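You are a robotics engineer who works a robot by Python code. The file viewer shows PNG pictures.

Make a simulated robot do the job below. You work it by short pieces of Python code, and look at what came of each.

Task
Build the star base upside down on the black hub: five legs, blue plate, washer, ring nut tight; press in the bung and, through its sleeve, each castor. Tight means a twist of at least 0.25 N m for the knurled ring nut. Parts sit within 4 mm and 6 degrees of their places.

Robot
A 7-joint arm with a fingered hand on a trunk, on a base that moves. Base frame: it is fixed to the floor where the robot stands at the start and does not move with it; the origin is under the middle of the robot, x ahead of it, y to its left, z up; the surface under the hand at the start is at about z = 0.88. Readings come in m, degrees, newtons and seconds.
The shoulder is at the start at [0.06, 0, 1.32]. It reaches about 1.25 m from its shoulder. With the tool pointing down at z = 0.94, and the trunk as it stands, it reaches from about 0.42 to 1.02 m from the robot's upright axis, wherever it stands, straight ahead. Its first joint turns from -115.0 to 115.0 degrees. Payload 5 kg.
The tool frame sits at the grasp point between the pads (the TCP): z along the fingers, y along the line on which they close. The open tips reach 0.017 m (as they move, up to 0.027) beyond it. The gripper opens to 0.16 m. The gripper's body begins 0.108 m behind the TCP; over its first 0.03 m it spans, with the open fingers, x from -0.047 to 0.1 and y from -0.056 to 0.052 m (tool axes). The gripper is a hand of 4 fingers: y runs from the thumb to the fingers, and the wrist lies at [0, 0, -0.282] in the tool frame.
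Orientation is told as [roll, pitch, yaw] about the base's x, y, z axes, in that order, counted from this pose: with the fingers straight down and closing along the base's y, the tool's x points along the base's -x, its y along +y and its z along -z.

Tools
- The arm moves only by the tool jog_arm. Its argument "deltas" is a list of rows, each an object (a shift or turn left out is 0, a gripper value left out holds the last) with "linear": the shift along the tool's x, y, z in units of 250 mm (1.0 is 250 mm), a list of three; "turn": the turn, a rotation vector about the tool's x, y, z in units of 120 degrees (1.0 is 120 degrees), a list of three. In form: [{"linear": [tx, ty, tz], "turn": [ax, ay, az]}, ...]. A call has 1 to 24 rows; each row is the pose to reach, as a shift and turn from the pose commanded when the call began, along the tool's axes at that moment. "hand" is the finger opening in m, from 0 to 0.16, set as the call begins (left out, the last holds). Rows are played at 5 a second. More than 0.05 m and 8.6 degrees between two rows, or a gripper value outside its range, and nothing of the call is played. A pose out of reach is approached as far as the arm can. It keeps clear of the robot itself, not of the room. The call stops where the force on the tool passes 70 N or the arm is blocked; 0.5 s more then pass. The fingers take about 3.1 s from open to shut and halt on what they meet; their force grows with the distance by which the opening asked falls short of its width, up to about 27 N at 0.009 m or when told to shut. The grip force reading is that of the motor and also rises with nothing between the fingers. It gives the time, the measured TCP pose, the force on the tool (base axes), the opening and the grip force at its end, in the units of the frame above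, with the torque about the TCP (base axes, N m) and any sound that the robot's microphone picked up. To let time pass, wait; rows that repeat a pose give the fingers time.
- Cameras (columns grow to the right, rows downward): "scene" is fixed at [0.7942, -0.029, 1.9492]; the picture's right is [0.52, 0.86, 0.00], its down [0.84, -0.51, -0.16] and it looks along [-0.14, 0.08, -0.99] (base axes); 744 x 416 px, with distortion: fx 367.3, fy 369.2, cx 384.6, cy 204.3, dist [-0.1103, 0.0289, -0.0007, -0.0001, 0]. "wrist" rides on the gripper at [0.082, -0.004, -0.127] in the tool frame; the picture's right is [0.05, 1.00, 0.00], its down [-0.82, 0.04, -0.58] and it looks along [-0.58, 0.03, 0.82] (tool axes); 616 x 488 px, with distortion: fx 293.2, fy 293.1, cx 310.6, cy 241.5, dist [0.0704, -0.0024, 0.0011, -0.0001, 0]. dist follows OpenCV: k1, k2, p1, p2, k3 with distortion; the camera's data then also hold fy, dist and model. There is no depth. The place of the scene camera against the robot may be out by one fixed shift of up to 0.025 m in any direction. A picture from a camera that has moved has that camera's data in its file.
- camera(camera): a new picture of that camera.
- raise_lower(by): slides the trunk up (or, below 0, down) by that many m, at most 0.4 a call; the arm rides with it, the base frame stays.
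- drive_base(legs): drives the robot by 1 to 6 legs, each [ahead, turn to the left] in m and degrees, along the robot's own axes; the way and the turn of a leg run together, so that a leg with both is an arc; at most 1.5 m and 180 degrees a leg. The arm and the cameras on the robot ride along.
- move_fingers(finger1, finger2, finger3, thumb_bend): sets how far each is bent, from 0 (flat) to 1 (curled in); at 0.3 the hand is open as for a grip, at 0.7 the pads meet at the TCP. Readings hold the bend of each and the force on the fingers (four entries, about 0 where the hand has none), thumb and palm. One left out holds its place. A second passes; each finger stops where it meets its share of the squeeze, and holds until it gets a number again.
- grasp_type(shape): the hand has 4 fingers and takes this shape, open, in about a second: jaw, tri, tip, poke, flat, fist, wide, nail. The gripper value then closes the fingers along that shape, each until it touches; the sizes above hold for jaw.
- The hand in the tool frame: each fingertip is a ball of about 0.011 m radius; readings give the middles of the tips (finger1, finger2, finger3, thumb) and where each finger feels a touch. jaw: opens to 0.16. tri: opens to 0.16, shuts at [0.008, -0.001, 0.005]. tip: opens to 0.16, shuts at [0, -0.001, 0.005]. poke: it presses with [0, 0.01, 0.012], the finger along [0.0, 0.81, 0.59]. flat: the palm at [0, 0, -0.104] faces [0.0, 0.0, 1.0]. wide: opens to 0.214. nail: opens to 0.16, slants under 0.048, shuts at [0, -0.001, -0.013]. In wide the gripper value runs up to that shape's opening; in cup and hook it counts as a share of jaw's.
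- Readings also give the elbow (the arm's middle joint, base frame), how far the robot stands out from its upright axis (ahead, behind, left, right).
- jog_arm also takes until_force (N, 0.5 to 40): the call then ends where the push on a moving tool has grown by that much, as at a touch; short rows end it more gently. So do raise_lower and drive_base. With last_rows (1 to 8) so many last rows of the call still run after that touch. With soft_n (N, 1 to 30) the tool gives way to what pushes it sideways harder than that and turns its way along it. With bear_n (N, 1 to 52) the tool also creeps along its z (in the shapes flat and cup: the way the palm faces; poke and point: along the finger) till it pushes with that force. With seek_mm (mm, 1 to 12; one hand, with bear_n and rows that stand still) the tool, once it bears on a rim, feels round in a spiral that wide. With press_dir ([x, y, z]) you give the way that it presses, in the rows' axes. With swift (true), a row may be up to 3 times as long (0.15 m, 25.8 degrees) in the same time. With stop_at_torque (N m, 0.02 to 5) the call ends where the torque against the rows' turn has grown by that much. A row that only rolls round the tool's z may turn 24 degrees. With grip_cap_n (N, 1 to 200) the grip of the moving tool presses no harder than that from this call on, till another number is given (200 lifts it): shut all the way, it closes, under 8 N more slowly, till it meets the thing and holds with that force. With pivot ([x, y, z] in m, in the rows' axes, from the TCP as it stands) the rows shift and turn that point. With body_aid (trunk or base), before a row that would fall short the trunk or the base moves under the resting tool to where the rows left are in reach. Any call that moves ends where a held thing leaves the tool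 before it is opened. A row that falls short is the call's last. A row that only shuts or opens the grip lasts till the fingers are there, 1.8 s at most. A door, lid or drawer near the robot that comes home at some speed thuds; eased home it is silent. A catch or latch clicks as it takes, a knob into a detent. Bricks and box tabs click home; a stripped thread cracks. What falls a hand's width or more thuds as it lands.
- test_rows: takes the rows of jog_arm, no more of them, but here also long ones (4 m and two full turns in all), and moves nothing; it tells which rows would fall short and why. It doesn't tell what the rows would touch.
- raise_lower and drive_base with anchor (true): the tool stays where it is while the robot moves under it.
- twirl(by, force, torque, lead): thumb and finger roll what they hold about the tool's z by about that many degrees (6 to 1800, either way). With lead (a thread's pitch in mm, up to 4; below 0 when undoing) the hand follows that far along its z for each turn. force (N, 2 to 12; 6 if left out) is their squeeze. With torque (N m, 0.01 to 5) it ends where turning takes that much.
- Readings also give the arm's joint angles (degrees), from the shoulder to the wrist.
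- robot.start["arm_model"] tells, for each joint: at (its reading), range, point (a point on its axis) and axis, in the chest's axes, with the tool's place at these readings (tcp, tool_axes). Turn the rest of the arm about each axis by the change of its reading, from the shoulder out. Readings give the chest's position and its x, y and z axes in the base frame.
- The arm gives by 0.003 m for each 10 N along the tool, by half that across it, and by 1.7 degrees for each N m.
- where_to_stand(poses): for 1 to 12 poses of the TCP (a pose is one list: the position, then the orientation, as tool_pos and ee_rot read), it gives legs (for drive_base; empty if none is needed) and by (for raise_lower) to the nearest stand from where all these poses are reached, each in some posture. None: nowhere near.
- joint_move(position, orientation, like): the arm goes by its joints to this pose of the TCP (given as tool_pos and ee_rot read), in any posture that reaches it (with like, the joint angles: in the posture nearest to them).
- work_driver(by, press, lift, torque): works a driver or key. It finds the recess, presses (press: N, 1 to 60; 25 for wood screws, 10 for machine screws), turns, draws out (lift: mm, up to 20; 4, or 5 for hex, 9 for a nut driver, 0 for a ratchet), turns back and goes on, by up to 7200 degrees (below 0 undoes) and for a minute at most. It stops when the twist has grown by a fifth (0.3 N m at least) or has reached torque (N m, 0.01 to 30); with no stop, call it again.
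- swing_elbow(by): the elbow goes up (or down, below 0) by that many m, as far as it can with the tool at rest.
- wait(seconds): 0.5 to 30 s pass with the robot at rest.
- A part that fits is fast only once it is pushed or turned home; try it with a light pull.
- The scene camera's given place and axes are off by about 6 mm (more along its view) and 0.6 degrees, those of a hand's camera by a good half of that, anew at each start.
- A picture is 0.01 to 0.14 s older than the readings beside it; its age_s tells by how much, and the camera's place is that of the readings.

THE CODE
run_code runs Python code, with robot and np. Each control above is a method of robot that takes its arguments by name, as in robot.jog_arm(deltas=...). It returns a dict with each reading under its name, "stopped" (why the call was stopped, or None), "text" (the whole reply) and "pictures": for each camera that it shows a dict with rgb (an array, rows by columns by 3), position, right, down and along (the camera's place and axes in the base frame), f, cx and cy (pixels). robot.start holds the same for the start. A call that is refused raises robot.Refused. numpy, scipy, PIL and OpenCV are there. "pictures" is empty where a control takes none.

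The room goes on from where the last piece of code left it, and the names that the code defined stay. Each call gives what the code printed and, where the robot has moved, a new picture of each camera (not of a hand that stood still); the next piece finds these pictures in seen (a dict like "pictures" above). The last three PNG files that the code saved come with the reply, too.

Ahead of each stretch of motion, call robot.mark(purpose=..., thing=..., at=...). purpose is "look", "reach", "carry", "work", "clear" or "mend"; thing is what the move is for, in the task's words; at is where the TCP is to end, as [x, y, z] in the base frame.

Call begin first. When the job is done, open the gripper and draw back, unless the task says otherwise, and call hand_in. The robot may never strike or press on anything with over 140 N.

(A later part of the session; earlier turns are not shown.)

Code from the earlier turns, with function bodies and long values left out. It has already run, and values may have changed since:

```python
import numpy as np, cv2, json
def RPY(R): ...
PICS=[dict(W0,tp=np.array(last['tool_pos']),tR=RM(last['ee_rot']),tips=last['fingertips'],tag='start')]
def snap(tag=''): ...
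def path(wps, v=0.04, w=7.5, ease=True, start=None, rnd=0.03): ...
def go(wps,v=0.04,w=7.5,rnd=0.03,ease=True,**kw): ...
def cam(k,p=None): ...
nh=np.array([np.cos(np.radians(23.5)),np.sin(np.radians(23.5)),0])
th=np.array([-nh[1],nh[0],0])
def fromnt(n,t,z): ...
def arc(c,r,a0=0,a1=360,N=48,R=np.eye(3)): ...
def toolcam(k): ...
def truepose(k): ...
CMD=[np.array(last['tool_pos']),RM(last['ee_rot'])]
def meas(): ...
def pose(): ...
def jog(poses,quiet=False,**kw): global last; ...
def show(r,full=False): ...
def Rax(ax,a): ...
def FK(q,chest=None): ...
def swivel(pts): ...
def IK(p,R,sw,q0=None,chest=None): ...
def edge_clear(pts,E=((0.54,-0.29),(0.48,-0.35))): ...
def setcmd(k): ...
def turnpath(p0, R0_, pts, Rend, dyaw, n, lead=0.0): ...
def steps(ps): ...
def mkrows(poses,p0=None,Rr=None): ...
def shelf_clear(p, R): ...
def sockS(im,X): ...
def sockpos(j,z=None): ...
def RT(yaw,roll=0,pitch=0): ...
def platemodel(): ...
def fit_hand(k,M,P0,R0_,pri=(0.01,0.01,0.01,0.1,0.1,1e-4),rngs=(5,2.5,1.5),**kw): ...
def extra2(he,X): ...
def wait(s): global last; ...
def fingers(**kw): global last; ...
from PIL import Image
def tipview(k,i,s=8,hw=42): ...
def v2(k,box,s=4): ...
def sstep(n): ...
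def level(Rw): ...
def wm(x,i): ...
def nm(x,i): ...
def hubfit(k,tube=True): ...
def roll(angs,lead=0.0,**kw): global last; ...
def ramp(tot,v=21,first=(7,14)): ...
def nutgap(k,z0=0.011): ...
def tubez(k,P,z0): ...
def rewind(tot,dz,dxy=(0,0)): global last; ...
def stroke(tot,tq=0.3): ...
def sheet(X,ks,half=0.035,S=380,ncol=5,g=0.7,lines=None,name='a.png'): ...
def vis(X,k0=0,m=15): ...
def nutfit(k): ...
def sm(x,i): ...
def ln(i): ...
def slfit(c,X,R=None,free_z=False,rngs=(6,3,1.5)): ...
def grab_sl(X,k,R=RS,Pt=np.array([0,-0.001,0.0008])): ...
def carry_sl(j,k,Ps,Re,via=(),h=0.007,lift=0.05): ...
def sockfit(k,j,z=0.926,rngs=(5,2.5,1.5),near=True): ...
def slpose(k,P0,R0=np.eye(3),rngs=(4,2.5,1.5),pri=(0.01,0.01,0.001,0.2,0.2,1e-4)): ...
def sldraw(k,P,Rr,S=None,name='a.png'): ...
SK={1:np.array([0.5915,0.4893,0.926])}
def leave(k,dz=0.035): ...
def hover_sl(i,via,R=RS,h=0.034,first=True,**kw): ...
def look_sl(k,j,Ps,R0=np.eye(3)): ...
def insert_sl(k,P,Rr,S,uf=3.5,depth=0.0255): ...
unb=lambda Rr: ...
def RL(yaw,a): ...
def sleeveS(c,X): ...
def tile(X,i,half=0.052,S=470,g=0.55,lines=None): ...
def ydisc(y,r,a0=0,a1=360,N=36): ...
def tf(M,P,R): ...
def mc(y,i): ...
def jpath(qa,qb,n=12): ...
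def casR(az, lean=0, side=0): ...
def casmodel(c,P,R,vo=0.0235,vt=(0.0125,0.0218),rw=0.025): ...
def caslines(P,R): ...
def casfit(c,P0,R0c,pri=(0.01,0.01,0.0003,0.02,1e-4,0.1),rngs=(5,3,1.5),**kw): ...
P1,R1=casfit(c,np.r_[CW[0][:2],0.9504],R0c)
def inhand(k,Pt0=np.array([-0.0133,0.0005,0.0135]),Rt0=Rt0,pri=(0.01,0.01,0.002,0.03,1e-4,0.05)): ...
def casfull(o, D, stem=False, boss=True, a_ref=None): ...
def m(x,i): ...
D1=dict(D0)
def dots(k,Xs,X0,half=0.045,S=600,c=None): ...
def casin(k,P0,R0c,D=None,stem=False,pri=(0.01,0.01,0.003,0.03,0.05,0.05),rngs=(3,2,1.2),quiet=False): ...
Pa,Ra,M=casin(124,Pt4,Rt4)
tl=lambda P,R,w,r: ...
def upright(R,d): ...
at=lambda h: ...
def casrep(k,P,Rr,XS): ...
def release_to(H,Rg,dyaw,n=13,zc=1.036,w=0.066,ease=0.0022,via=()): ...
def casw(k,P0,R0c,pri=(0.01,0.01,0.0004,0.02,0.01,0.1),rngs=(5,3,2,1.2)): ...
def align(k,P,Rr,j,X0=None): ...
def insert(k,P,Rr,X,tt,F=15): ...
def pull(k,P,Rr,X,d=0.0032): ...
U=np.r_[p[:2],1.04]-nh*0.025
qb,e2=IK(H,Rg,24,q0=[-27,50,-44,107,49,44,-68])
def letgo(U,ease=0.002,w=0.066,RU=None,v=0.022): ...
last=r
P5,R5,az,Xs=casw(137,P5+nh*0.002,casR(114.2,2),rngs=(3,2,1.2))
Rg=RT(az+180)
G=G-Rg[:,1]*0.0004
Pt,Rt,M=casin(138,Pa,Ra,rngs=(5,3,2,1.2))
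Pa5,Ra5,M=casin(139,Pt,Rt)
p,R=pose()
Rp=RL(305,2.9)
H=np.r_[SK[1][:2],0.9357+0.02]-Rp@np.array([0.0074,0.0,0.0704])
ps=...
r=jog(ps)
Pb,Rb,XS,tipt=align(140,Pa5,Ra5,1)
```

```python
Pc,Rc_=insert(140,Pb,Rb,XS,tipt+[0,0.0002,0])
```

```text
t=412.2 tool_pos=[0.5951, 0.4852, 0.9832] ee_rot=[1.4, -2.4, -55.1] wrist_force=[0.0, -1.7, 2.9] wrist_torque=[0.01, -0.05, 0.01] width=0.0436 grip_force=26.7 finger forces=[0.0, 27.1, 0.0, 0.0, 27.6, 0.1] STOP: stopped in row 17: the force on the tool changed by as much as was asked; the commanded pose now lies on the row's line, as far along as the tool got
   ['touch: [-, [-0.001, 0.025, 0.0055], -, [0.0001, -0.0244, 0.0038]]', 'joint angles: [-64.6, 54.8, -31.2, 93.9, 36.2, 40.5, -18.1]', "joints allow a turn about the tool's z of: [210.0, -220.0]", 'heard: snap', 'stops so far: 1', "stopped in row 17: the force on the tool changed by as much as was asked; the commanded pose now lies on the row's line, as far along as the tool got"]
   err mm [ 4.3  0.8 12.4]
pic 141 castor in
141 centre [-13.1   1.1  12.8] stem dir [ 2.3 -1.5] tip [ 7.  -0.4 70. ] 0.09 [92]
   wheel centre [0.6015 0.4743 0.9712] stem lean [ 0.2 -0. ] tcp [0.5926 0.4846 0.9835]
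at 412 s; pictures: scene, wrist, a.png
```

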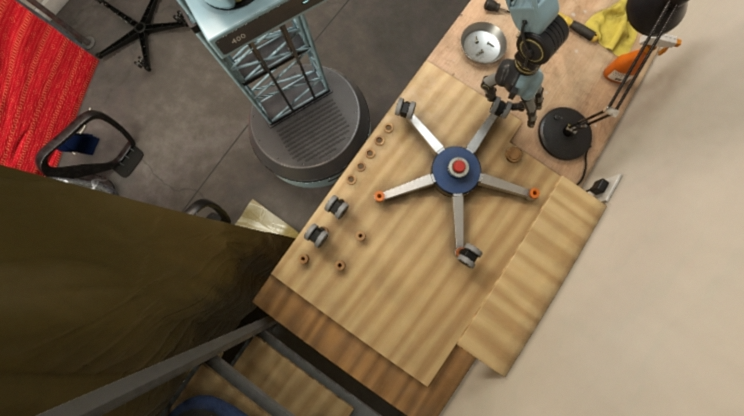

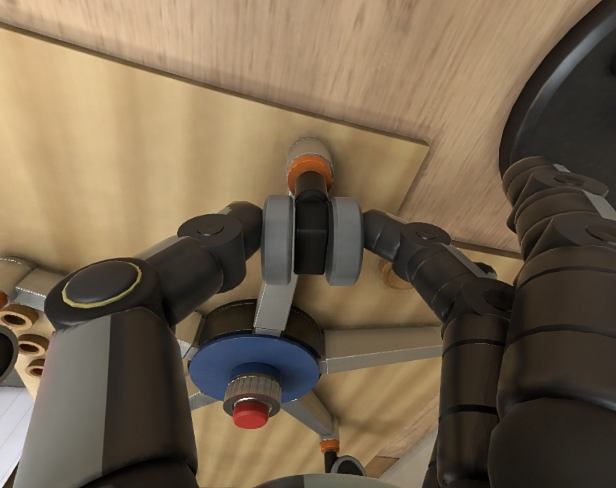

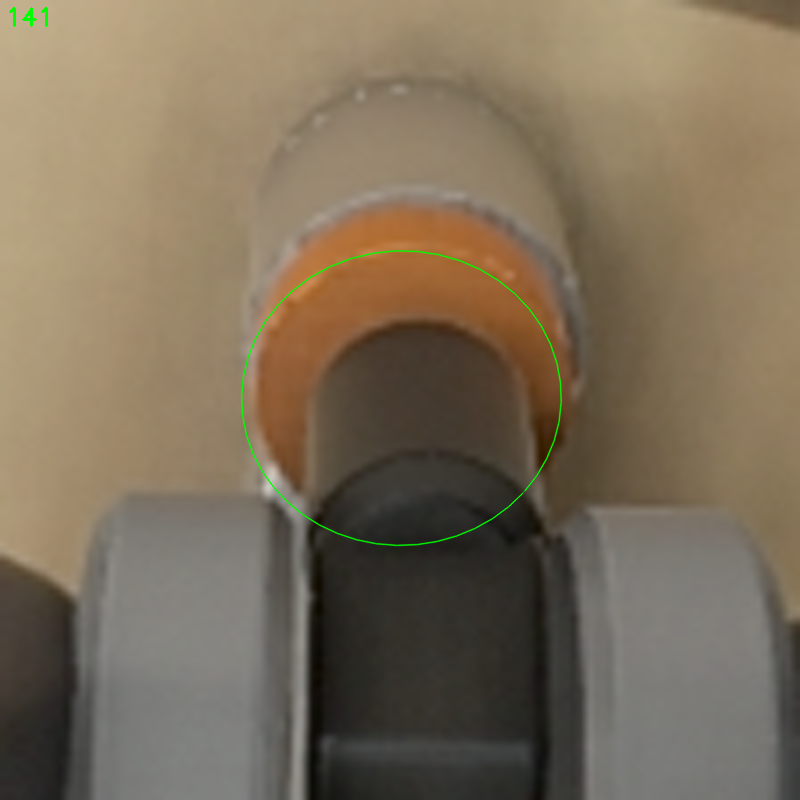

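```python
Pc,Rc_=pull(141,Pc,Rc_,XS,d=0.004)
print(swivel(FK(last['joint angles'])[2]))
P1w=np.r_[fromnt(0.5228,-0.3005,0.950)];R1w=casR(113.5,2)
def leangrip(P,Rw,Rg,u=0.013,w=0.008): return P+Rw@np.array([u,0,w])-Rg[:,2]*0.005-Rg[:,1]*0.0004
for lean in(35,40,45):
    Rg=RL(293.5,lean);G=leangrip(P1w,R1w,Rg)
    for sw in(-25,-15,-5,5,15,30,45):
        out=[]
        for q0 in([-27,50,-44,107,49,44,-68],[7,41,15,117,-60,25,40],[7,41,15,117,-100,25,80]):
            q,e=IK(G,Rg,sw,q0=q0)
            if e<1 and not any(np.abs(q-o).max()<2 for o in out): out.append(q)
        print(lean,sw,[list(q.round().astype(int).tolist()) for q in out],edge_clear(FK(out[0])[2]) if out else None)
print([ (j['range']) for j in robot.start['arm_model']['joints']] if 'joints' in robot.start['arm_model'] else robot.start['arm_model'].keys())
```

```text
t=413.4 tool_pos=[0.5941, 0.4859, 0.9834] ee_rot=[1.3, -2.4, -55.1] wrist_force=[0.9, -1.3, -5.9] wrist_torque=[0.0, -0.03, 0.03] width=0.0433 grip_force=26.7 finger forces=[0.1, 24.9, 0.1, 0.0, 25.2, 0.0] STOP: None
   ['mean force: [0.95, -1.3, -5.62]', 'touch: [-, [0.0002, 0.0253, 0.0061], -, [0.0004, -0.0243, 0.0044]]', 'joint angles: [-64.7, 54.7, -31.2, 94.0, 36.1, 40.5, -18.1]', "joints allow a turn about the tool's z of: [210.0, -220.0]", 'stops so far: 1']
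   err mm [ 1.5  1.3 -4.1]
pic 142 pulled
142 centre [-13.2   0.9  13.3] stem dir [ 2.6 -1.3] tip [ 7.2 -0.5 70.4] 0.13 [90]
   wheel centre [0.6016 0.4737 0.9714] stem lean [ 0.2 -0.3] tcp [0.5928 0.4842 0.9841]
25.098301092940552
35 -25 [[17, 51, 32, 129, -100, 57, 75]] [0.209, 0.255]
35 -15 [[6, 47, 20, 129, -97, 48, 77]] [0.275, 0.322]
35 -5 [[-5, 45, 7, 129, -94, 39, 79]] [0.345, 0.393]
35 5 [[-18, 45, -7, 129, -91, 30, 79]] [0.385, 0.448]
35 15 [[-29, 47, -20, 129, -88, 20, 79]] [0.385, 0.448]
35 30 [[-44, 54, -37, 129, -71, 6, 68]] [0.385, 0.448]
35 45 [[-55, 63, -50, 129, 76, 8, -74]] [0.385, 0.448]
40 -25 [[14, 53, 30, 129, -101, 62, 79]] [0.223, 0.273]
40 -15 [[4, 49, 19, 129, -98, 53, 81]] [0.29, 0.34]
40 -5 [[-8, 47, 7, 129, -96, 44, 82]] [0.361, 0.411]
40 5 [[-20, 47, -7, 129, -93, 35, 83]] [0.404, 0.465]
40 15 [[-31, 49, -19, 129, -89, 26, 84]] [0.404, 0.465]
40 30 [[-46, 55, -36, 129, -80, 12, 80]] [0.404, 0.465]
40 45 [[-57, 64, -49, 129, 48, 4, -43]] [0.404, 0.465]
45 -25 [[11, 55, 29, 128, -102, 68, 82]] [0.238, 0.292]
45 -15 [[1, 51, 18, 128, -99, 59, 84]] [0.306, 0.359]
45 -5 [[-10, 49, 6, 128, -96, 49, 85]] [0.376, 0.428]
45 5 [[-22, 49, -6, 128, -93, 40, 87]] [0.421, 0.482]
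45 15 [[-33, 51, -18, 128, -90, 31, 87]] [0.421, 0.482]
45 30 [[-47, 57, -34, 128, -82, 17, 84]] [0.421, 0.482]
45 45 [[-58, 65, -47, 128, -38, 4, 46]] [0.421, 0.481]
dict_keys(['at', 'range', 'point', 'axis', 'slides', 'tcp', 'tool_axes'])
at 413 s; pictures: scene, wrist
```

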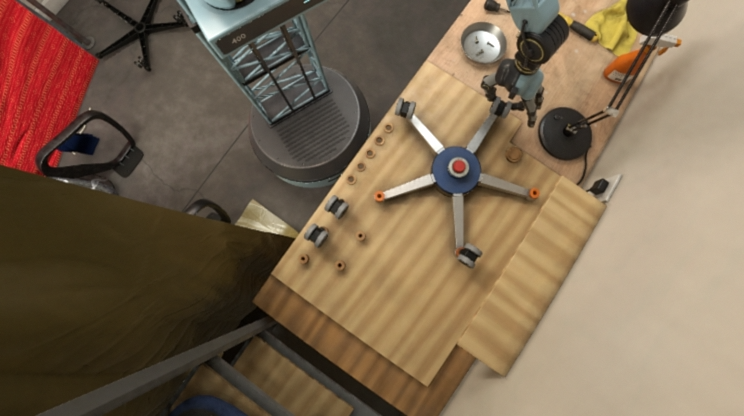

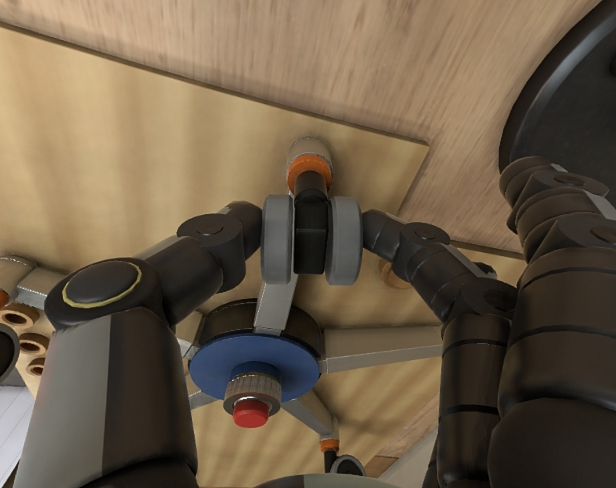

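```python
print(robot.start['arm_model']['range'])
def placeT(Rp,lean,h,X):
    # TCP for a castor pinched at (u=.013,w=.008) with this lean, tip h over the sleeve
    u=Rp[:,0]*[1,1,0];u/=np.linalg.norm(u)
    return X+[0,0,h+0.058+0.008]-u*(0.0178-0.013)-Rp[:,2]*0.005
def shelf2(p,R):
    g=np.array([[x,y,z] for x in(-.043,-.03,.03,.043) for y,z in((.135,-.015),(.12,-.04),(.1,-.06),(.08,-.08),(.06,-.1))]+[[x,y,z] for x in(-.05,.05) for y in np.linspace(-.057,.057,7) for z in np.linspace(-.167,-.1,8)])
    X=p+g@R.T;Q=np.stack([X@nh,X@th,X[:,2]],1);lo=np.array([0.952,-0.405,1.088]);hi=np.array([1.09,0.061,1.104])
    d=np.maximum(lo-Q,Q-hi);return min(shelf_clear(p,R),float(np.min(np.where(d.max(1)>0,np.linalg.norm(np.clip(d,0,None),axis=1),d.max(1)))))
X0=np.r_[SK[0][:2],0.9357]
for lean in(35,40,45):
    for yaw in(340,350,360,370):
        Rp=RL(yaw,lean);T=placeT(Rp,lean,-0.024,X0)
        qs=[IK(T,Rp,sw,q0=[-8,47,7,100,-96,30,40])[0].round().astype(int).tolist() for sw in(-15,0)]
        print(lean,yaw,[round(shelf2(placeT(Rp,lean,h,X0),Rp),3) for h in(0.02,0.01,0.004,-0.024)],qs)
```

```text
[[-112.0, 112.0], [-18.0, 155.0], [-147.0, 147.0], [2.0, 147.0], [-164.0, 164.0], [-115.0, 115.0], [-172.0, 172.0]]
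35 340 [0.033, 0.023, 0.017, 0.006] [[-27, 63, 17, 75, -72, 44, 18], [-37, 62, 0, 75, -56, 36, 11]]
35 350 [0.033, 0.023, 0.018, 0.007] [[-25, 62, 17, 80, -78, 37, 15], [-36, 60, 0, 80, -61, 28, 8]]
35 360 [0.033, 0.024, 0.018, 0.008] [[-23, 60, 17, 83, -84, 30, 11], [-34, 59, 0, 83, -67, 20, 5]]
35 370 [0.033, 0.024, 0.019, 0.009] [[-21, 59, 17, 86, -89, 23, 7], [-32, 58, 0, 86, -73, 13, 1]]
40 340 [0.034, 0.025, 0.021, 0.015] [[-28, 64, 17, 77, -81, 46, 26], [-38, 62, 0, 77, -66, 37, 22]]
40 350 [0.034, 0.026, 0.022, 0.016] [[-26, 62, 17, 82, -89, 39, 25], [-37, 60, 0, 82, -75, 29, 22]]
40 360 [0.035, 0.027, 0.022, 0.017] [[-24, 60, 17, 86, -97, 32, 25], [-35, 59, 0, 86, -88, 22, 26]]
40 370 [0.036, 0.028, 0.023, 0.019] [[-21, 59, 17, 89, -107, 25, 25], [-33, 58, 0, 89, -105, 15, 33]]
45 340 [0.037, 0.03, 0.027, 0.025] [[-29, 64, 16, 78, -88, 49, 33], [-39, 63, 0, 78, -75, 39, 31]]
45 350 [0.037, 0.031, 0.028, 0.026] [[-27, 62, 17, 84, -98, 42, 34], [-38, 61, 0, 84, -88, 32, 35]]
45 360 [0.038, 0.032, 0.029, 0.027] [[-24, 61, 17, 88, -109, 35, 36], [-36, 59, 0, 88, -104, 25, 42]]
45 370 [0.039, 0.033, 0.03, 0.028] [[-21, 59, 17, 91, -122, 29, 39], [-33, 58, 0, 91, -125, 20, 53]]
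at 413 s; pictures: none, as the robot has not moved
```

```python
for k in(122,123,124):
    Pq,Rq,az,_=casw(k,np.r_[P1[:2],0.950],R1w)
Rg=RL(293.7,45);G=leangrip(P1w,R1w,Rg);H=G+[0,0,0.05]+th*0.015;print(G,H)
p,R=pose();U=np.r_[p[:2],1.06]+[0,-0.03,0]
qa,e=IK(U,R,25,q0=last['joint angles'])
OB={'bung':(0.683,0.276,0.978,0.03),'c1':(0.6015,0.474,0.996,0.036),'c2':(0.466,0.238,0.996,0.036),'c4':(0.902,0.166,0.996,0.036),'C1':(0.599,-0.067,0.976,0.036),'C3':(0.638,-0.153,0.976,0.036)}
HP=np.array([[0,.042,.017],[0,-.045,.015],[.011,.042,.006],[.011,-.045,.004],[.04,.125,-.005],[-.04,.125,-.005],[.03,.11,.012],[.045,.085,-.05],[.018,-.085,-.05],[.1,0,-.11],[.1,-.02,-.14],[.1,.015,-.14],[.05,.055,-.1],[.05,-.057,-.1],[.05,0,-.167],[.075,0,-.25]])
def obclear(p,R,skip=(),extra=None):
    X=p+(HP if extra is None else np.vstack([HP,extra]))@R.T;o={}
    for n_,(x,y,z,r_) in OB.items():
        if n_ in skip: continue
        a=np.clip(np.hypot(X[:,0]-x,X[:,1]-y)-r_,0,None);b=np.clip(X[:,2]-z,0,None);o[n_]=np.hypot(a,b).min()
    n_=min(o,key=o.get);return n_,round(float(o[n_]),3),round(float(X[:,2].min()),3)
for sw in(0,-8):
    qb,e=IK(H,Rg,sw,q0=[-10,49,6,128,-96,49,85]);print(sw,qa.round(),qb.round())
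    for s in np.linspace(0,1,11):
        f=FK(qa+(qb-qa)*s);print('  ',np.round(f[0],3),RPY(f[1]).round(0),obclear(f[0],f[1]),edge_clear(f[2])[0])
```

```text
cas [ 0.5992 -0.0687  0.9496] nt [ 0.5221 -0.3019  0.9496] az 114.0 d [ 0.5  0.  -0.4] 0.16 [83]
cas [ 0.5978 -0.0681  0.9494] nt [ 0.5211 -0.3008  0.9494] az 114.5 d [-0.8  0.6 -0.6] 0.23 [58]
cas [ 0.5991 -0.0671  0.9498] nt [ 0.5226 -0.3004  0.9498] az 114.0 d [ 0.4  1.6 -0.2] 0.17 [67]
[ 0.5924 -0.0524  0.962 ] [ 0.5864 -0.0386  1.012 ]
0 [-66.  47. -35.  98.  34.  44. -19.] [-18.  43.   0. 130. -89.  45.  80.]
   [0.593 0.455 1.06 ] [  1.  -2. -55.] ('c1', 0.048, 1.044) 0.7
   [0.591 0.373 1.04 ] [ -5.  -8. -59.] ('c1', 0.042, 1.015) 0.671
   [0.587 0.296 1.028] [ -9. -15. -62.] ('bung', 0.046, 0.992) 0.643
   [0.583 0.226 1.022] [-13. -21. -64.] ('bung', 0.0, 0.978) 0.613
   [0.579 0.163 1.02 ] [-15. -28. -65.] ('bung', 0.01, 0.971) 0.584
   [0.576 0.108 1.02 ] [-16. -33. -65.] ('bung', 0.07, 0.969) 0.555
   [0.576 0.061 1.021] [-15. -38. -64.] ('c2', 0.065, 0.97) 0.527
   [0.577 0.023 1.021] [-14. -42. -64.] ('C1', 0.061, 0.973) 0.5
   [ 0.58  -0.007  1.02 ] [-10. -44. -64.] ('C1', 0.04, 0.976) 0.474
   [ 0.583 -0.027  1.017] [ -6. -45. -65.] ('C1', 0.03, 0.979) 0.45
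   [ 0.586 -0.039  1.012] [ -0. -45. -66.] ('C1', 0.026, 0.982) 0.423
-8 [-66.  47. -35.  98.  34.  44. -19.] [ -8.  43.  11. 130. -92.  52.  80.]
   [0.593 0.455 1.06 ] [  1.  -2. -55.] ('c1', 0.048, 1.044) 0.7
   [0.586 0.37  1.036] [ -6.  -8. -59.] ('c1', 0.035, 1.009) 0.668
   [0.577 0.291 1.021] [-12. -14. -62.] ('bung', 0.035, 0.981) 0.635
   [0.567 0.22  1.013] [-16. -20. -63.] ('bung', 0.0, 0.963) 0.603
   [0.56  0.156 1.011] [-19. -26. -63.] ('bung', 0.025, 0.955) 0.57
   [0.556 0.1   1.011] [-21. -32. -63.] ('c2', 0.056, 0.952) 0.538
   [0.555 0.053 1.012] [-21. -36. -62.] ('c2', 0.053, 0.954) 0.505
   [0.559 0.016 1.013] [-19. -40. -61.] ('C1', 0.048, 0.958) 0.47
   [ 0.566 -0.013  1.013] [-15. -43. -62.] ('C1', 0.026, 0.964) 0.435
   [ 0.575 -0.031  1.013] [ -8. -45. -63.] ('C1', 0.022, 0.972) 0.4
   [ 0.586 -0.039  1.012] [  0. -45. -66.] ('C1', 0.026, 0.982) 0.365
at 413 s; pictures: none, as the robot has not moved
```

```python
for Uz,sw in((1.10,0),(1.11,0),(1.11,5)):
    U=np.r_[p[:2],Uz]+[-0.01,-0.06,0];qa,e=IK(U,R,25,q0=last['joint angles'])
    qb,e=IK(H,Rg,sw,q0=[-10,49,6,128,-96,49,85]);print(Uz,sw,qa.round(),qb.round())
    print([obclear(*FK(qa+(qb-qa)*s)[:2]) for s in np.linspace(0,1,15)])
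```

```text
1.1 0 [-68.  43. -38. 102.  33.  45. -21.] [-18.  43.   0. 130. -89.  45.  80.]
[('c1', 0.088, 1.084), ('c1', 0.07, 1.061), ('c1', 0.08, 1.037), ('bung', 0.051, 1.02), ('bung', 0.029, 1.007), ('bung', 0.027, 0.998), ('bung', 0.05, 0.992), ('c2', 0.083, 0.989), ('c2', 0.077, 0.987), ('C1', 0.076, 0.986), ('C1', 0.057, 0.985), ('C1', 0.044, 0.985), ('C1', 0.036, 0.984), ('C1', 0.03, 0.983), ('C1', 0.026, 0.982)]
1.11 0 [-68.  42. -39. 102.  32.  46. -21.] [-18.  43.   0. 130. -89.  45.  80.]
[('c1', 0.098, 1.094), ('c1', 0.079, 1.07), ('c1', 0.085, 1.046), ('bung', 0.057, 1.028), ('bung', 0.036, 1.014), ('bung', 0.034, 1.005), ('bung', 0.054, 0.998), ('c2', 0.088, 0.994), ('c2', 0.081, 0.992), ('C1', 0.078, 0.99), ('C1', 0.059, 0.989), ('C1', 0.046, 0.987), ('C1', 0.037, 0.985), ('C1', 0.031, 0.984), ('C1', 0.026, 0.982)]
1.11 5 [-68.  42. -39. 102.  32.  46. -21.] [-24.  43.  -7. 130. -87.  40.  80.]
[('c1', 0.098, 1.094), ('c1', 0.082, 1.072), ('c1', 0.089, 1.05), ('bung', 0.063, 1.034), ('bung', 0.044, 1.022), ('bung', 0.04, 1.013), ('bung', 0.054, 1.008), ('bung', 0.085, 1.004), ('c2', 0.087, 1.001), ('c2', 0.087, 0.999), ('C1', 0.069, 0.997), ('C1', 0.055, 0.994), ('C1', 0.044, 0.991), ('C1', 0.035, 0.987), ('C1', 0.026, 0.982)]
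at 413 s; pictures: none, as the robot has not moved
```

```python
r=letgo(U,v=0.03)
assert r['width']>0.06 and not r['stopped']
robot.mark(purpose='reach',thing='castor',at=[float(a) for a in G])
r=robot.joint_move(position=[float(a) for a in H],orientation=[float(a) for a in RPY(Rg)],like=[float(a) for a in qb]);last=r;CMD[0],CMD[1]=H.copy(),Rg;show(r)
snap('over C1');k=len(PICS)-1;print(swivel(FK(last['joint angles'])[2]),truepose(k)[0])
Pq,Rq,az,Xs=casw(k,P1w,R1w)
Image.fromarray(dots(k,Xs,Pq-[0,0,0.015],0.055,900)).save('a.png')
```

```text
t=416.0 tool_pos=[0.5821, 0.4256, 1.1086] ee_rot=[1.8, -2.1, -55.3] wrist_force=[0.5, -0.4, -0.1] wrist_torque=[0.0, 0.02, -0.02] width=0.066 grip_force=0.0 finger forces=[0.0, 0.0, 0.0, 0.1, 0.1, 0.0] STOP: None
   ['joint angles: [-66.7, 41.2, -36.4, 102.4, 30.3, 44.8, -18.9]', "joints allow a turn about the tool's z of: [220.0, -220.0]", 'stops so far: 1']
   err mm [-0.5  1.  -1.4]
t=420.7 tool_pos=[0.5855, -0.039, 1.011] ee_rot=[-0.2, -44.9, -66.2] wrist_force=[-0.9, -0.3, -1.0] wrist_torque=[0.01, 0.0, 0.0] width=0.066 grip_force=0.1 finger forces=[0.0, 0.1, 0.0, 0.0, 0.0, 0.1] STOP: None
   ['joint angles: [-25.4, 43.0, -8.5, 130.3, -86.0, 39.2, 79.3]', 'stops so far: 1']
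pic 143 over C1
5.95364900053847 [ 0.5841 -0.0405  1.0115]
cas [ 0.5996 -0.0686  0.949 ] nt [ 0.5225 -0.302   0.949 ] az 114.0 d [ 0.4 -1.5 -1. ] 0.16 [92]
at 421 s; pictures: scene, wrist, a.png
```

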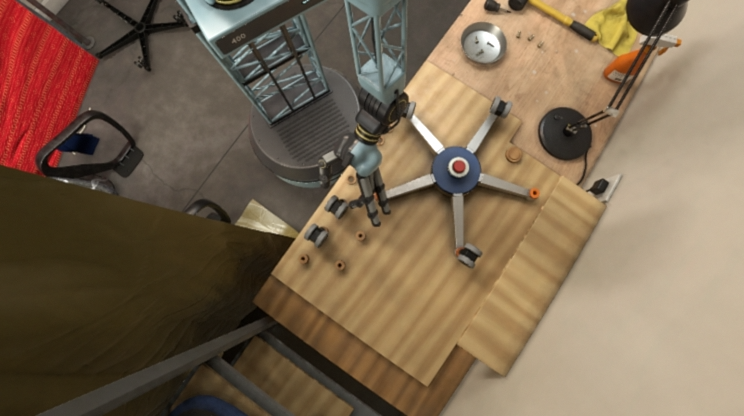

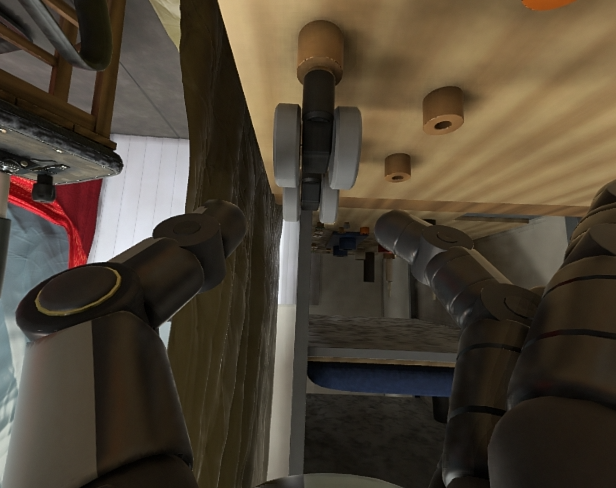

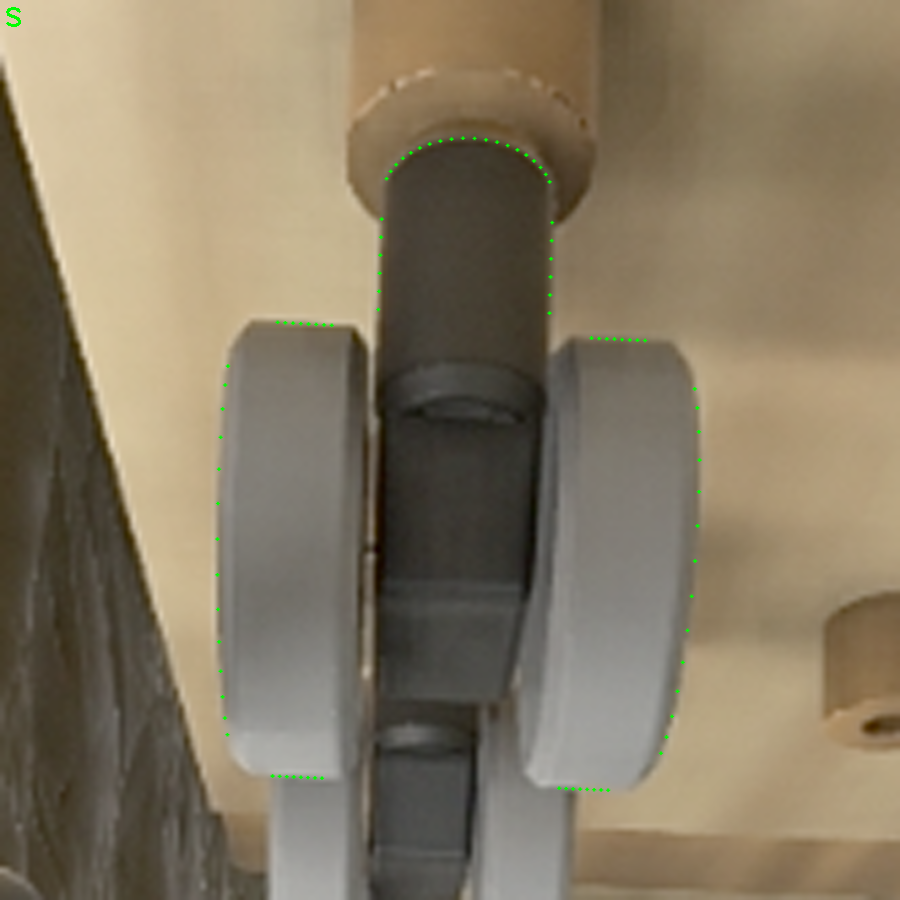

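```python
setcmd(143)
Rg=RL(az+180,45);G=leangrip(Pq,Rq,Rg);print(G,pose()[0])
r=go([(G+[0,0,0.028]+th*0.012,Rg),(G,Rg)],v=0.02,until_force=5)
snap('at C1');k=len(PICS)-1;p,R=truepose(k);print(p,RPY(R))
Pt0=R.T@(Pq-p);Rt0_=R.T@Rq;print('expected',(Pt0*1000).round(1))
def casin2(k,P0,R0c,**kw):
    P,Rr,M=casin(k,P0,R0c,**kw);p,R=truepose(k)
    print('   world centre',(p+R@P).round(4),'lean',np.degrees((R@Rr)[:2,2]).round(1),'pads in castor frame',(Rr.T@(np.array([0,0.0004,0.005])-P)*1000).round(1));return P,Rr,M
Pt,Rt,M=casin2(k,Pt0,Rt0_,rngs=(5,3,2,1.2),pri=(0.005,0.01,0.005,0.03,0.02,0.05))
Image.fromarray(dots(k,tf(M,Pt,Rt)[0],Pt+Rt@[0,0,-0.015],0.06,900,c=toolcam(k))).save('a.png')
```

```text
[ 0.5927 -0.0539  0.961 ] [ 0.5841 -0.0405  1.0115]
t=423.2 tool_pos=[0.5933, -0.052, 0.9619] ee_rot=[-0.3, -45.0, -65.9] wrist_force=[0.4, -0.1, 0.5] wrist_torque=[-0.02, 0.03, 0.0] width=0.066 grip_force=0.1 finger forces=[0.0, 0.0, 0.0, 0.0, 0.0, 0.1] STOP: None
   ['joint angles: [-24.2, 49.5, -9.0, 128.0, -92.6, 38.0, 86.1]', "joints allow a turn about the tool's z of: [80.0, -260.0]", 'stops so far: 1']
   err mm [0.6 1.9 0.9]
pic 144 at C1
[ 0.5926 -0.0525  0.9621] [ -0.3835 -45.0453 -65.7613]
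expected [-3.2 -0.1 21.7]
144 centre [-3.   0.7 19.8] stem dir [42.1  0.3] tip [51.7  0.9 46.1] 0.09 [90]
   world centre [ 0.5997 -0.0669  0.9503] lean [ 0.9 -2. ] pads in castor frame [12.9  0.2  7.8]
at 423 s; pictures: scene, wrist, a.png
```

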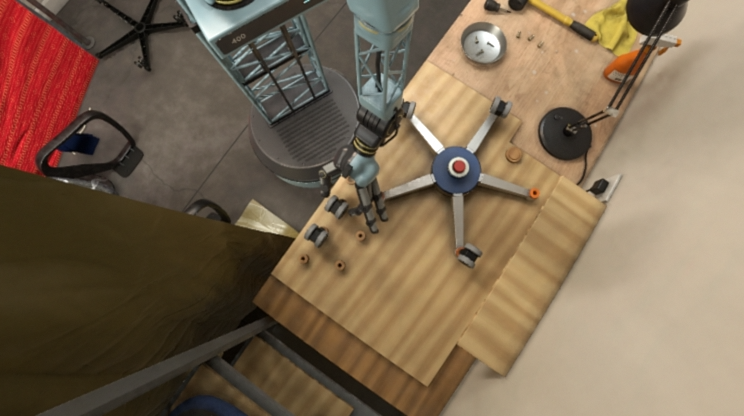

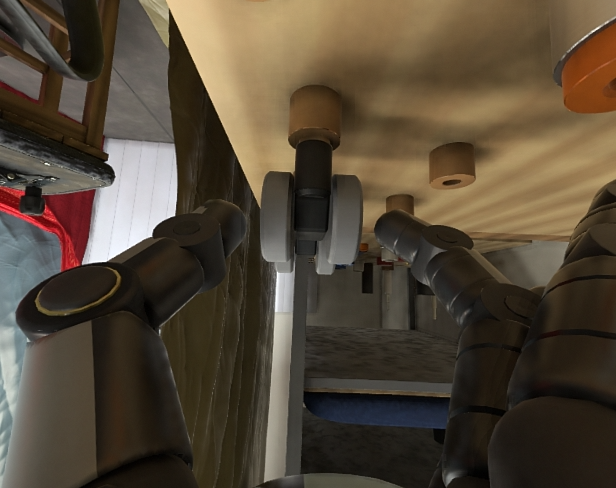

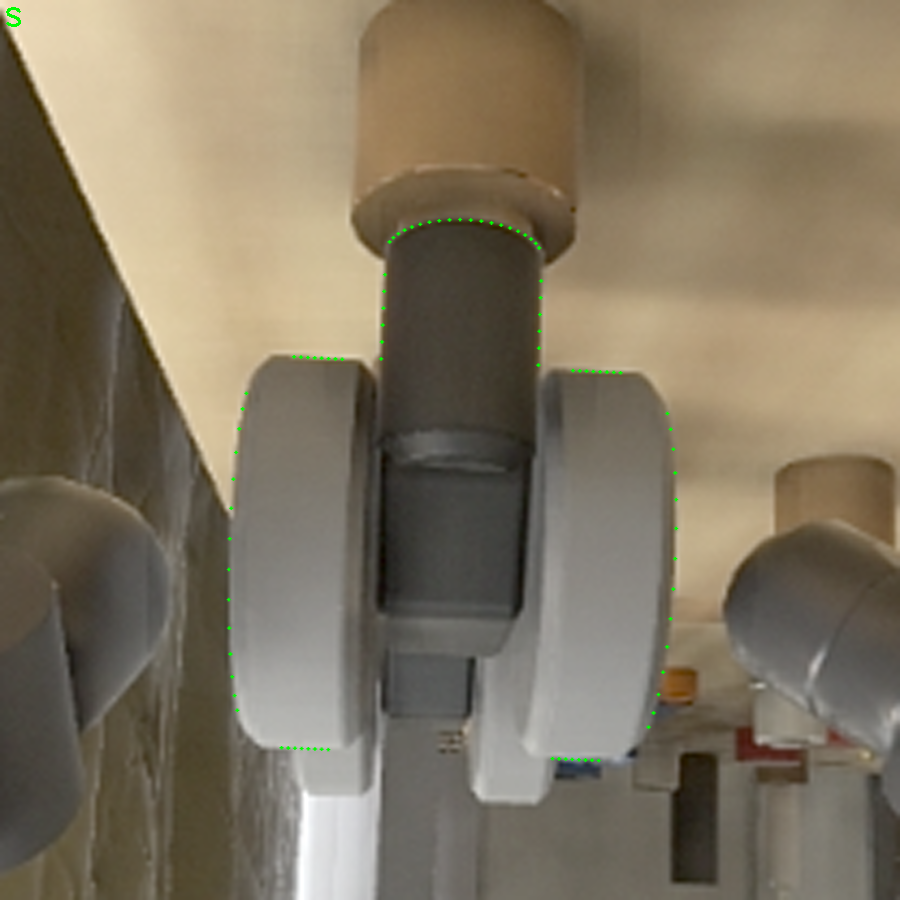

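```python
setcmd(144);p,R=pose()
r=jog([(p,R)],hand=0.0);print(r['fingertips'])
if r['grip_force']<22: r=wait(0.6)
snap('C1 gripped');Pa1,Ra1,M=casin2(145,Pt,Rt,pri=(0.003,0.01,0.003,0.03,0.02,0.05))
p,R=pose();Rp=upright(RL(350,47),-(Ra1@Rax([0,1,0],-0.8))[:,2]);print(RPY(Rp))
tt=Pa1+Ra1@Rax([0,1,0],-0.8)@[D1['u']-0.0002,0,-0.058]
H=X0+[0,0,0.013]-Rp@tt;print(H)
ps=[(p+[0,0,d],R) for d in(0.005,0.014,0.026)]
ps+=turnpath(ps[-1][0],R,[p+[0,0,0.095]+th*0.01,np.array([0.69,0.27,1.072]),np.array([0.755,0.41,1.045]),H+[-0.03,0.0,0.003],H],Rp,350-294.2,21,lead=0.05);print(steps(ps))
ex=np.array([tt,Pa1+Ra1@[0,0,0.025]])
for a,b in ps: print(a.round(3),round(shelf2(a,b),3),obclear(a,b,skip=('C1',),extra=ex),round((a+b@ex[1])[2],3))
t=robot.test_rows(deltas=mkrows(ps));print(t['text'][:600])
```

```text
t=424.9 tool_pos=[0.5938, -0.0525, 0.9616] ee_rot=[-0.3, -45.0, -65.9] wrist_force=[0.6, 0.4, -0.4] wrist_torque=[0.01, -0.01, 0.02] width=0.0441 grip_force=27.6 finger forces=[0.0, 25.0, 0.1, 0.1, 25.1, 0.0] STOP: None
   ['mean force: [0.11, 0.15, -0.18]', 'touch: [-, [0.0, 0.0254, 0.0059], -, [-0.0005, -0.0249, 0.0034]]', 'joint angles: [-24.2, 49.5, -9.0, 128.0, -92.7, 37.9, 86.2]', "joints allow a turn about the tool's z of: [80.0, -260.0]", 'stops so far: 1']
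   err mm [ 1.2 -0.  -0.5]
[[0.0297, 0.1105, -0.0039], [-0.0002, 0.032, 0.0062], [-0.0306, 0.1096, -0.003], [0.0002, -0.0338, 0.0042]]
pic 145 C1 gripped
145 centre [-2.3  1.  18.8] stem dir [42.1  0.2] tip [52.4  1.2 45. ] 0.1 [86]
   world centre [ 0.5997 -0.0665  0.9511] lean [ 0.9 -2.1] pads in castor frame [11.7  0.5  7.7]
[ -0.3596 -48.1159  -9.7346]
[0.8586 0.4287 1.0175]
(np.float64(0.03599664216360158), np.float64(3.0469961646940025))
[ 0.593 -0.052  0.967] 0.305 ('C3', 0.058, 0.898) 0.98
[ 0.593 -0.052  0.976] 0.302 ('C3', 0.06, 0.907) 0.989
[ 0.593 -0.052  0.988] 0.3 ('C3', 0.063, 0.919) 1.001
[ 0.592 -0.051  1.002] 0.297 ('C3', 0.072, 0.933) 1.015
[ 0.591 -0.047  1.029] 0.294 ('C3', 0.086, 0.961) 1.042
[ 0.593 -0.034  1.053] 0.286 ('C3', 0.098, 0.984) 1.066
[ 0.601 -0.005  1.059] 0.266 ('c2', 0.115, 0.99) 1.072
[0.612 0.027 1.06 ] 0.244 ('c2', 0.1, 0.992) 1.074
[0.622 0.06  1.062] 0.222 ('c2', 0.089, 0.993) 1.075
[0.633 0.092 1.063] 0.2 ('bung', 0.08, 0.995) 1.077
[0.644 0.126 1.065] 0.178 ('bung', 0.065, 0.996) 1.079
[0.654 0.158 1.067] 0.157 ('bung', 0.061, 0.998) 1.08
[0.664 0.191 1.068] 0.137 ('bung', 0.059, 0.999) 1.082
[0.675 0.223 1.07 ] 0.117 ('bung', 0.031, 1.001) 1.083
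[0.686 0.255 1.071] 0.097 ('bung', 0.024, 1.002) 1.085
[0.698 0.287 1.068] 0.076 ('bung', 0.022, 1.0) 1.082
[0.713 0.319 1.063] 0.055 ('bung', 0.028, 0.994) 1.076
[0.727 0.349 1.057] 0.054 ('bung', 0.057, 0.988) 1.071
[0.741 0.379 1.051] 0.073 ('c1', 0.056, 0.982) 1.065
[0.759 0.405 1.044] 0.091 ('c1', 0.048, 0.975) 1.058
[0.786 0.418 1.035] 0.08 ('c1', 0.039, 0.966) 1.049
[0.818 0.425 1.025] 0.072 ('c1', 0.047, 0.956) 1.039
[0.845 0.428 1.019] 0.048 ('c1', 0.06, 0.95) 1.033
[0.859 0.429 1.018] 0.035 ('c1', 0.069, 0.949) 1.032
every row is in reach
fingertips at the last pose, as now bent (base frame): [[0.856, 0.543, 1.0], [0.87, 0.46, 1.015], [0.896, 0.535, 1.044], [0.857, 0.395, 1.017]]
at 425 s; pictures: scene, wrist
```

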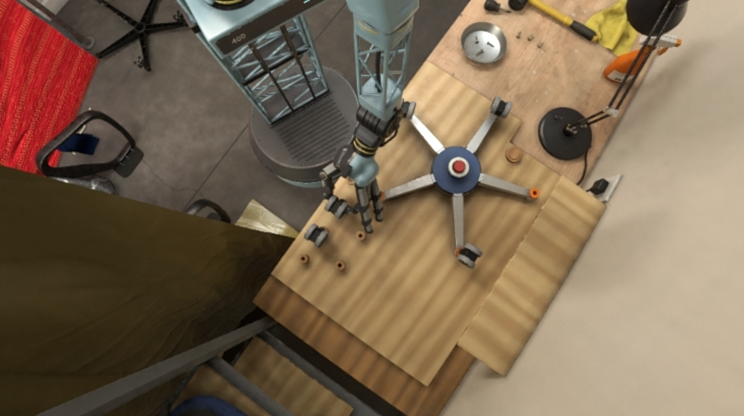

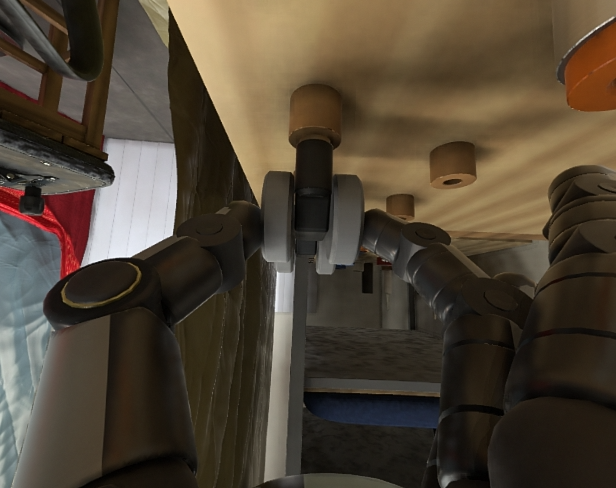

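```python
XP=fromnt(1.07,0.16,1.0)
ks=[]
for k in range(len(PICS)):
    c=cam(k);v=XP-c['position'];d=v@c['along']
    if d>0.05 and abs(v@c['right'])/d<0.95 and abs(v@c['down'])/d<0.75: ks.append((k,round(float(np.linalg.norm(v)),2)))
print(ks)
Sp=robot.camera(camera='scene')['pictures']['scene'];cS=cam('S',Sp)
ks2=[k for k,d in sorted(ks,key=lambda a:a[1])][:7]
ax=[np.array([fromnt(n_,0.10,1.0),fromnt(n_,0.22,1.0)]) for n_ in(1.04,1.06,1.08,1.10)]
T=[tile(XP,cS,0.1,450,0.7,ax)]+[tile(XP,k,0.1,450,0.6,ax) for k in ks2]
while len(T)<8:T.append(T[0]*0)
Image.fromarray(np.vstack([np.hstack(T[:4]),np.hstack(T[4:8])])).save('a.png')
```

```text
[(0, 0.55), (1, 0.63), (82, 0.45), (117, 0.78), (118, 0.76), (119, 0.28), (120, 0.28), (121, 0.28)]
at 425 s; pictures: a.png
```

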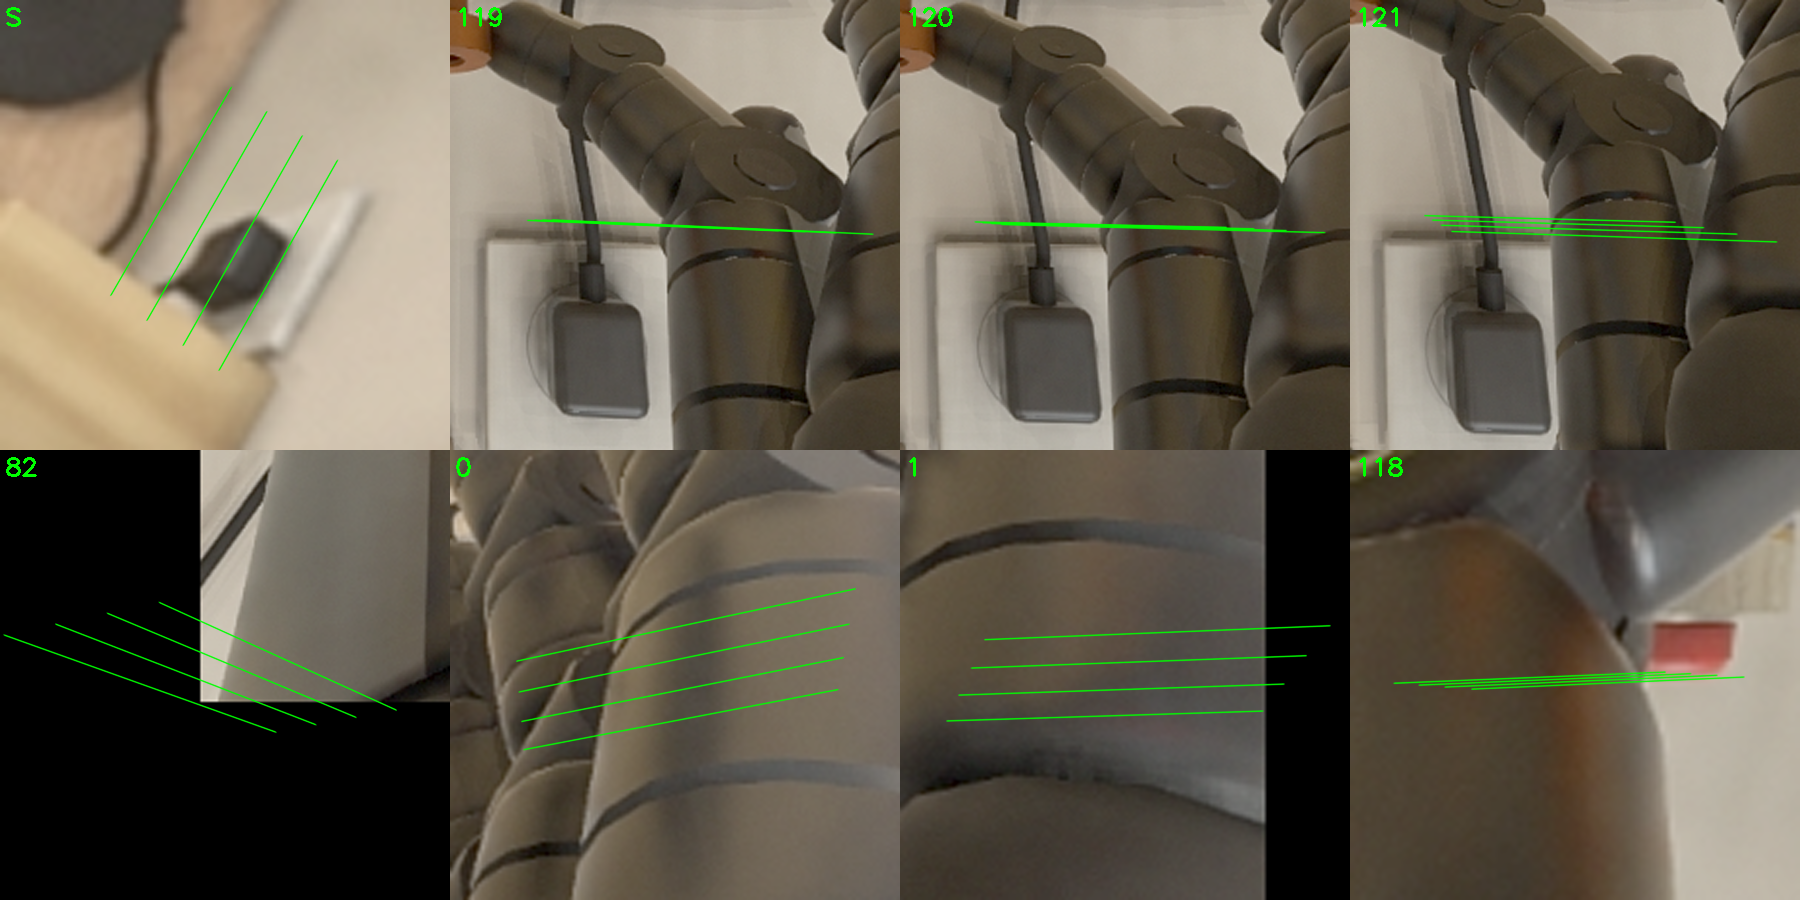

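```python
def plugclear(p,R):
    g=np.array([[-.03,y,z] for y,z in((.11,-.003),(.124,-.015),(.094,.0045),(.1,-.035),(.08,-.06),(.06,-.085))])
    X=p+g@R.T;Q=np.stack([X@nh,X@th,X[:,2]],1);lo=np.array([1.048,0.095,0.9]);hi=np.array([1.1,0.15,1.09])
    return float(np.linalg.norm(np.clip(np.maximum(lo-Q,Q-hi),0,None),axis=1).min())-0.013
p,R=pose();Rp=upright(RL(369,47),-(Ra1@Rax([0,1,0],-0.8))[:,2])
H=X0+[0,0,0.013]-Rp@tt;print(H)
ps=[(p+[0,0,d],R) for d in(0.005,0.014,0.026)]
ps+=turnpath(ps[-1][0],R,[p+[0,0,0.095]+th*0.01,np.array([0.695,0.27,1.075]),np.array([0.76,0.40,1.046]),H+[-0.03,-0.003,0.003],H],Rp,369-294.2,21,lead=0.05);print(steps(ps))
S_=[shelf2(a,b) for a,b in ps];O_=[obclear(a,b,skip=('C1',),extra=ex)[1] for a,b in ps];P_=[plugclear(a,b) for a,b in ps]
print(np.round(S_,3),O_,np.round(P_,3),shelf2(H-[0,0,0.037],Rp),plugclear(H-[0,0,0.037],Rp))
print([IK(H,Rp,sw,q0=[-8,47,7,100,-96,30,40])[0].round().tolist() for sw in(-15,-5,5)])
assert min(S_)>0.03 and min(O_)>0.02 and min(P_)>0.025
robot.mark(purpose='carry',thing='castor',at=[float(a) for a in H-[0,0,0.036]])
r=jog(ps);snap('C1 over j0');print(swivel(FK(last['joint angles'])[2]))
```

```text
[0.8589 0.4293 1.0175]
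(np.float64(0.03399850309110769), np.float64(4.0767591474234735))
[0.305 0.302 0.3   0.297 0.294 0.286 0.267 0.245 0.223 0.202 0.182 0.163 0.144 0.126 0.109 0.091 0.078 0.079 0.094 0.102 0.089 0.074 0.05  0.037] [0.058, 0.06, 0.063, 0.072, 0.086, 0.096, 0.116, 0.102, 0.09, 0.077, 0.064, 0.061, 0.062, 0.036, 0.027, 0.025, 0.026, 0.051, 0.074, 0.059, 0.055, 0.058, 0.069, 0.078] [0.546 0.546 0.546 0.544 0.54  0.522 0.487 0.449 0.411 0.374 0.339 0.305 0.273 0.243 0.215 0.191 0.168 0.149 0.131 0.11  0.086 0.061 0.041 0.03 ] 0.0330243560160703 0.02998203054727279
[[-21.0, 57.0, 18.0, 93.0, -123.0, 32.0, 41.0], [-30.0, 55.0, 6.0, 93.0, -124.0, 26.0, 49.0], [-38.0, 55.0, -6.0, 93.0, -128.0, 20.0, 61.0]]
t=430.2 tool_pos=[0.8589, 0.4296, 1.0201] ee_rot=[-0.4, -48.4, 9.3] wrist_force=[-0.6, 0.0, -0.9] wrist_torque=[-0.02, 0.02, -0.02] width=0.0442 grip_force=27.4 finger forces=[0.0, 25.3, 0.1, 0.1, 25.4, 0.0] STOP: None
   ['touch: [-, [-0.0004, 0.0251, 0.0061], -, [0.0003, -0.0244, 0.0044]]', 'joint angles: [-33.0, 54.9, 1.4, 93.3, -125.0, 23.6, 53.4]', "joints allow a turn about the tool's z of: [190.0, -280.0]", 'stops so far: 1']
   err mm [0.  0.3 2.6]
pic 146 C1 over j0
-1.157085078335672
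at 430 s; pictures: scene, wrist
```

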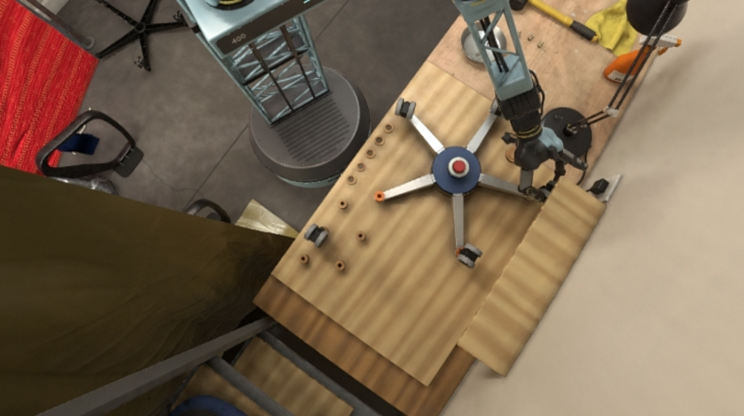

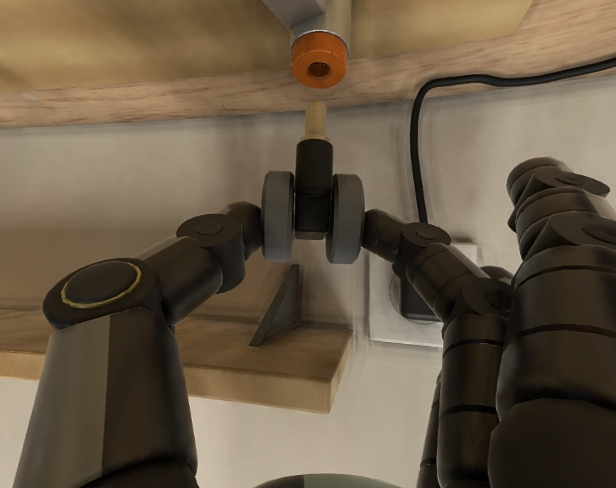

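```python
k=146
Pb,Rb,M=casin2(k,Pa1,Ra1,pri=(0.002,0.01,0.002,0.03,0.03,0.05))
p,R=truepose(k);print(p,RPY(R),meas()[0])
X,e,n=slfit(cam(k),X0);print(X,e,n)
Xf,e,n=slfit(cam(k),X,free_z=True);print(Xf,e,n)
tt=Pb+Rb@[D1['u']-0.0002,0,-0.058];tip=p+R@tt;fw=R[:,2]*[1,1,0];fw/=np.linalg.norm(fw);lf=np.cross([0,0,1],fw)
for Q in(X,Xf,X0):print('tip-sleeve fwd,left,up',np.round(np.array([(tip-Q)@fw,(tip-Q)@lf,(tip-Q)[2]])*1000,1))
Xs=np.vstack([p+tf(M,Pb,Rb)[0]@R.T,arc(X,0.0139,N=40)[0],arc(X,0.0062,N=20)[0],p+tl(Pb,Rb,0.0555,0.0052)@R.T,p+tl(Pb,Rb,0.058,0.004)@R.T])
Image.fromarray(np.hstack([dots(k,Xs,p+R@(Pb+Rb@[0.005,0,-0.03]),0.06,900),dots(k,Xs,tip,0.03,900)])).save('a.png')
Sp=robot.camera(camera='scene')['pictures']['scene'];cS=cam('S',Sp)
Image.fromarray(np.hstack([tile(tip+[0,0,0.03],cS,0.08,800,0.6),tile(tip+[0,0,0.03],cS,0.08,800,0.6,caslines(p+R@Pb,R@Rb)+[arc(X0,0.0139,0,359)[0]])])).save('b.png')
```

```text
146 centre [-2.3  1.  19.1] stem dir [42.4 -0.3] tip [52.7  0.9 44.9] 0.08 [91]
   world centre [0.876  0.4327 1.0089] lean [-0.7  0.4] pads in castor frame [12.   0.8  7.8]
[0.8605 0.4293 1.0199] [ -0.2132 -48.4379   9.1051] [0.8589 0.4296 1.0201]
[0.8575 0.4303 0.9357] 0.25 [57]
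[0.858  0.4304 0.9353] 0.24 [57]
tip-sleeve fwd,left,up [ 1.7 -0.8 15. ]
tip-sleeve fwd,left,up [ 1.1 -0.8 15.4]
tip-sleeve fwd,left,up [ 2.5 -0.5 15. ]
at 430 s; pictures: a.png, b.png
```

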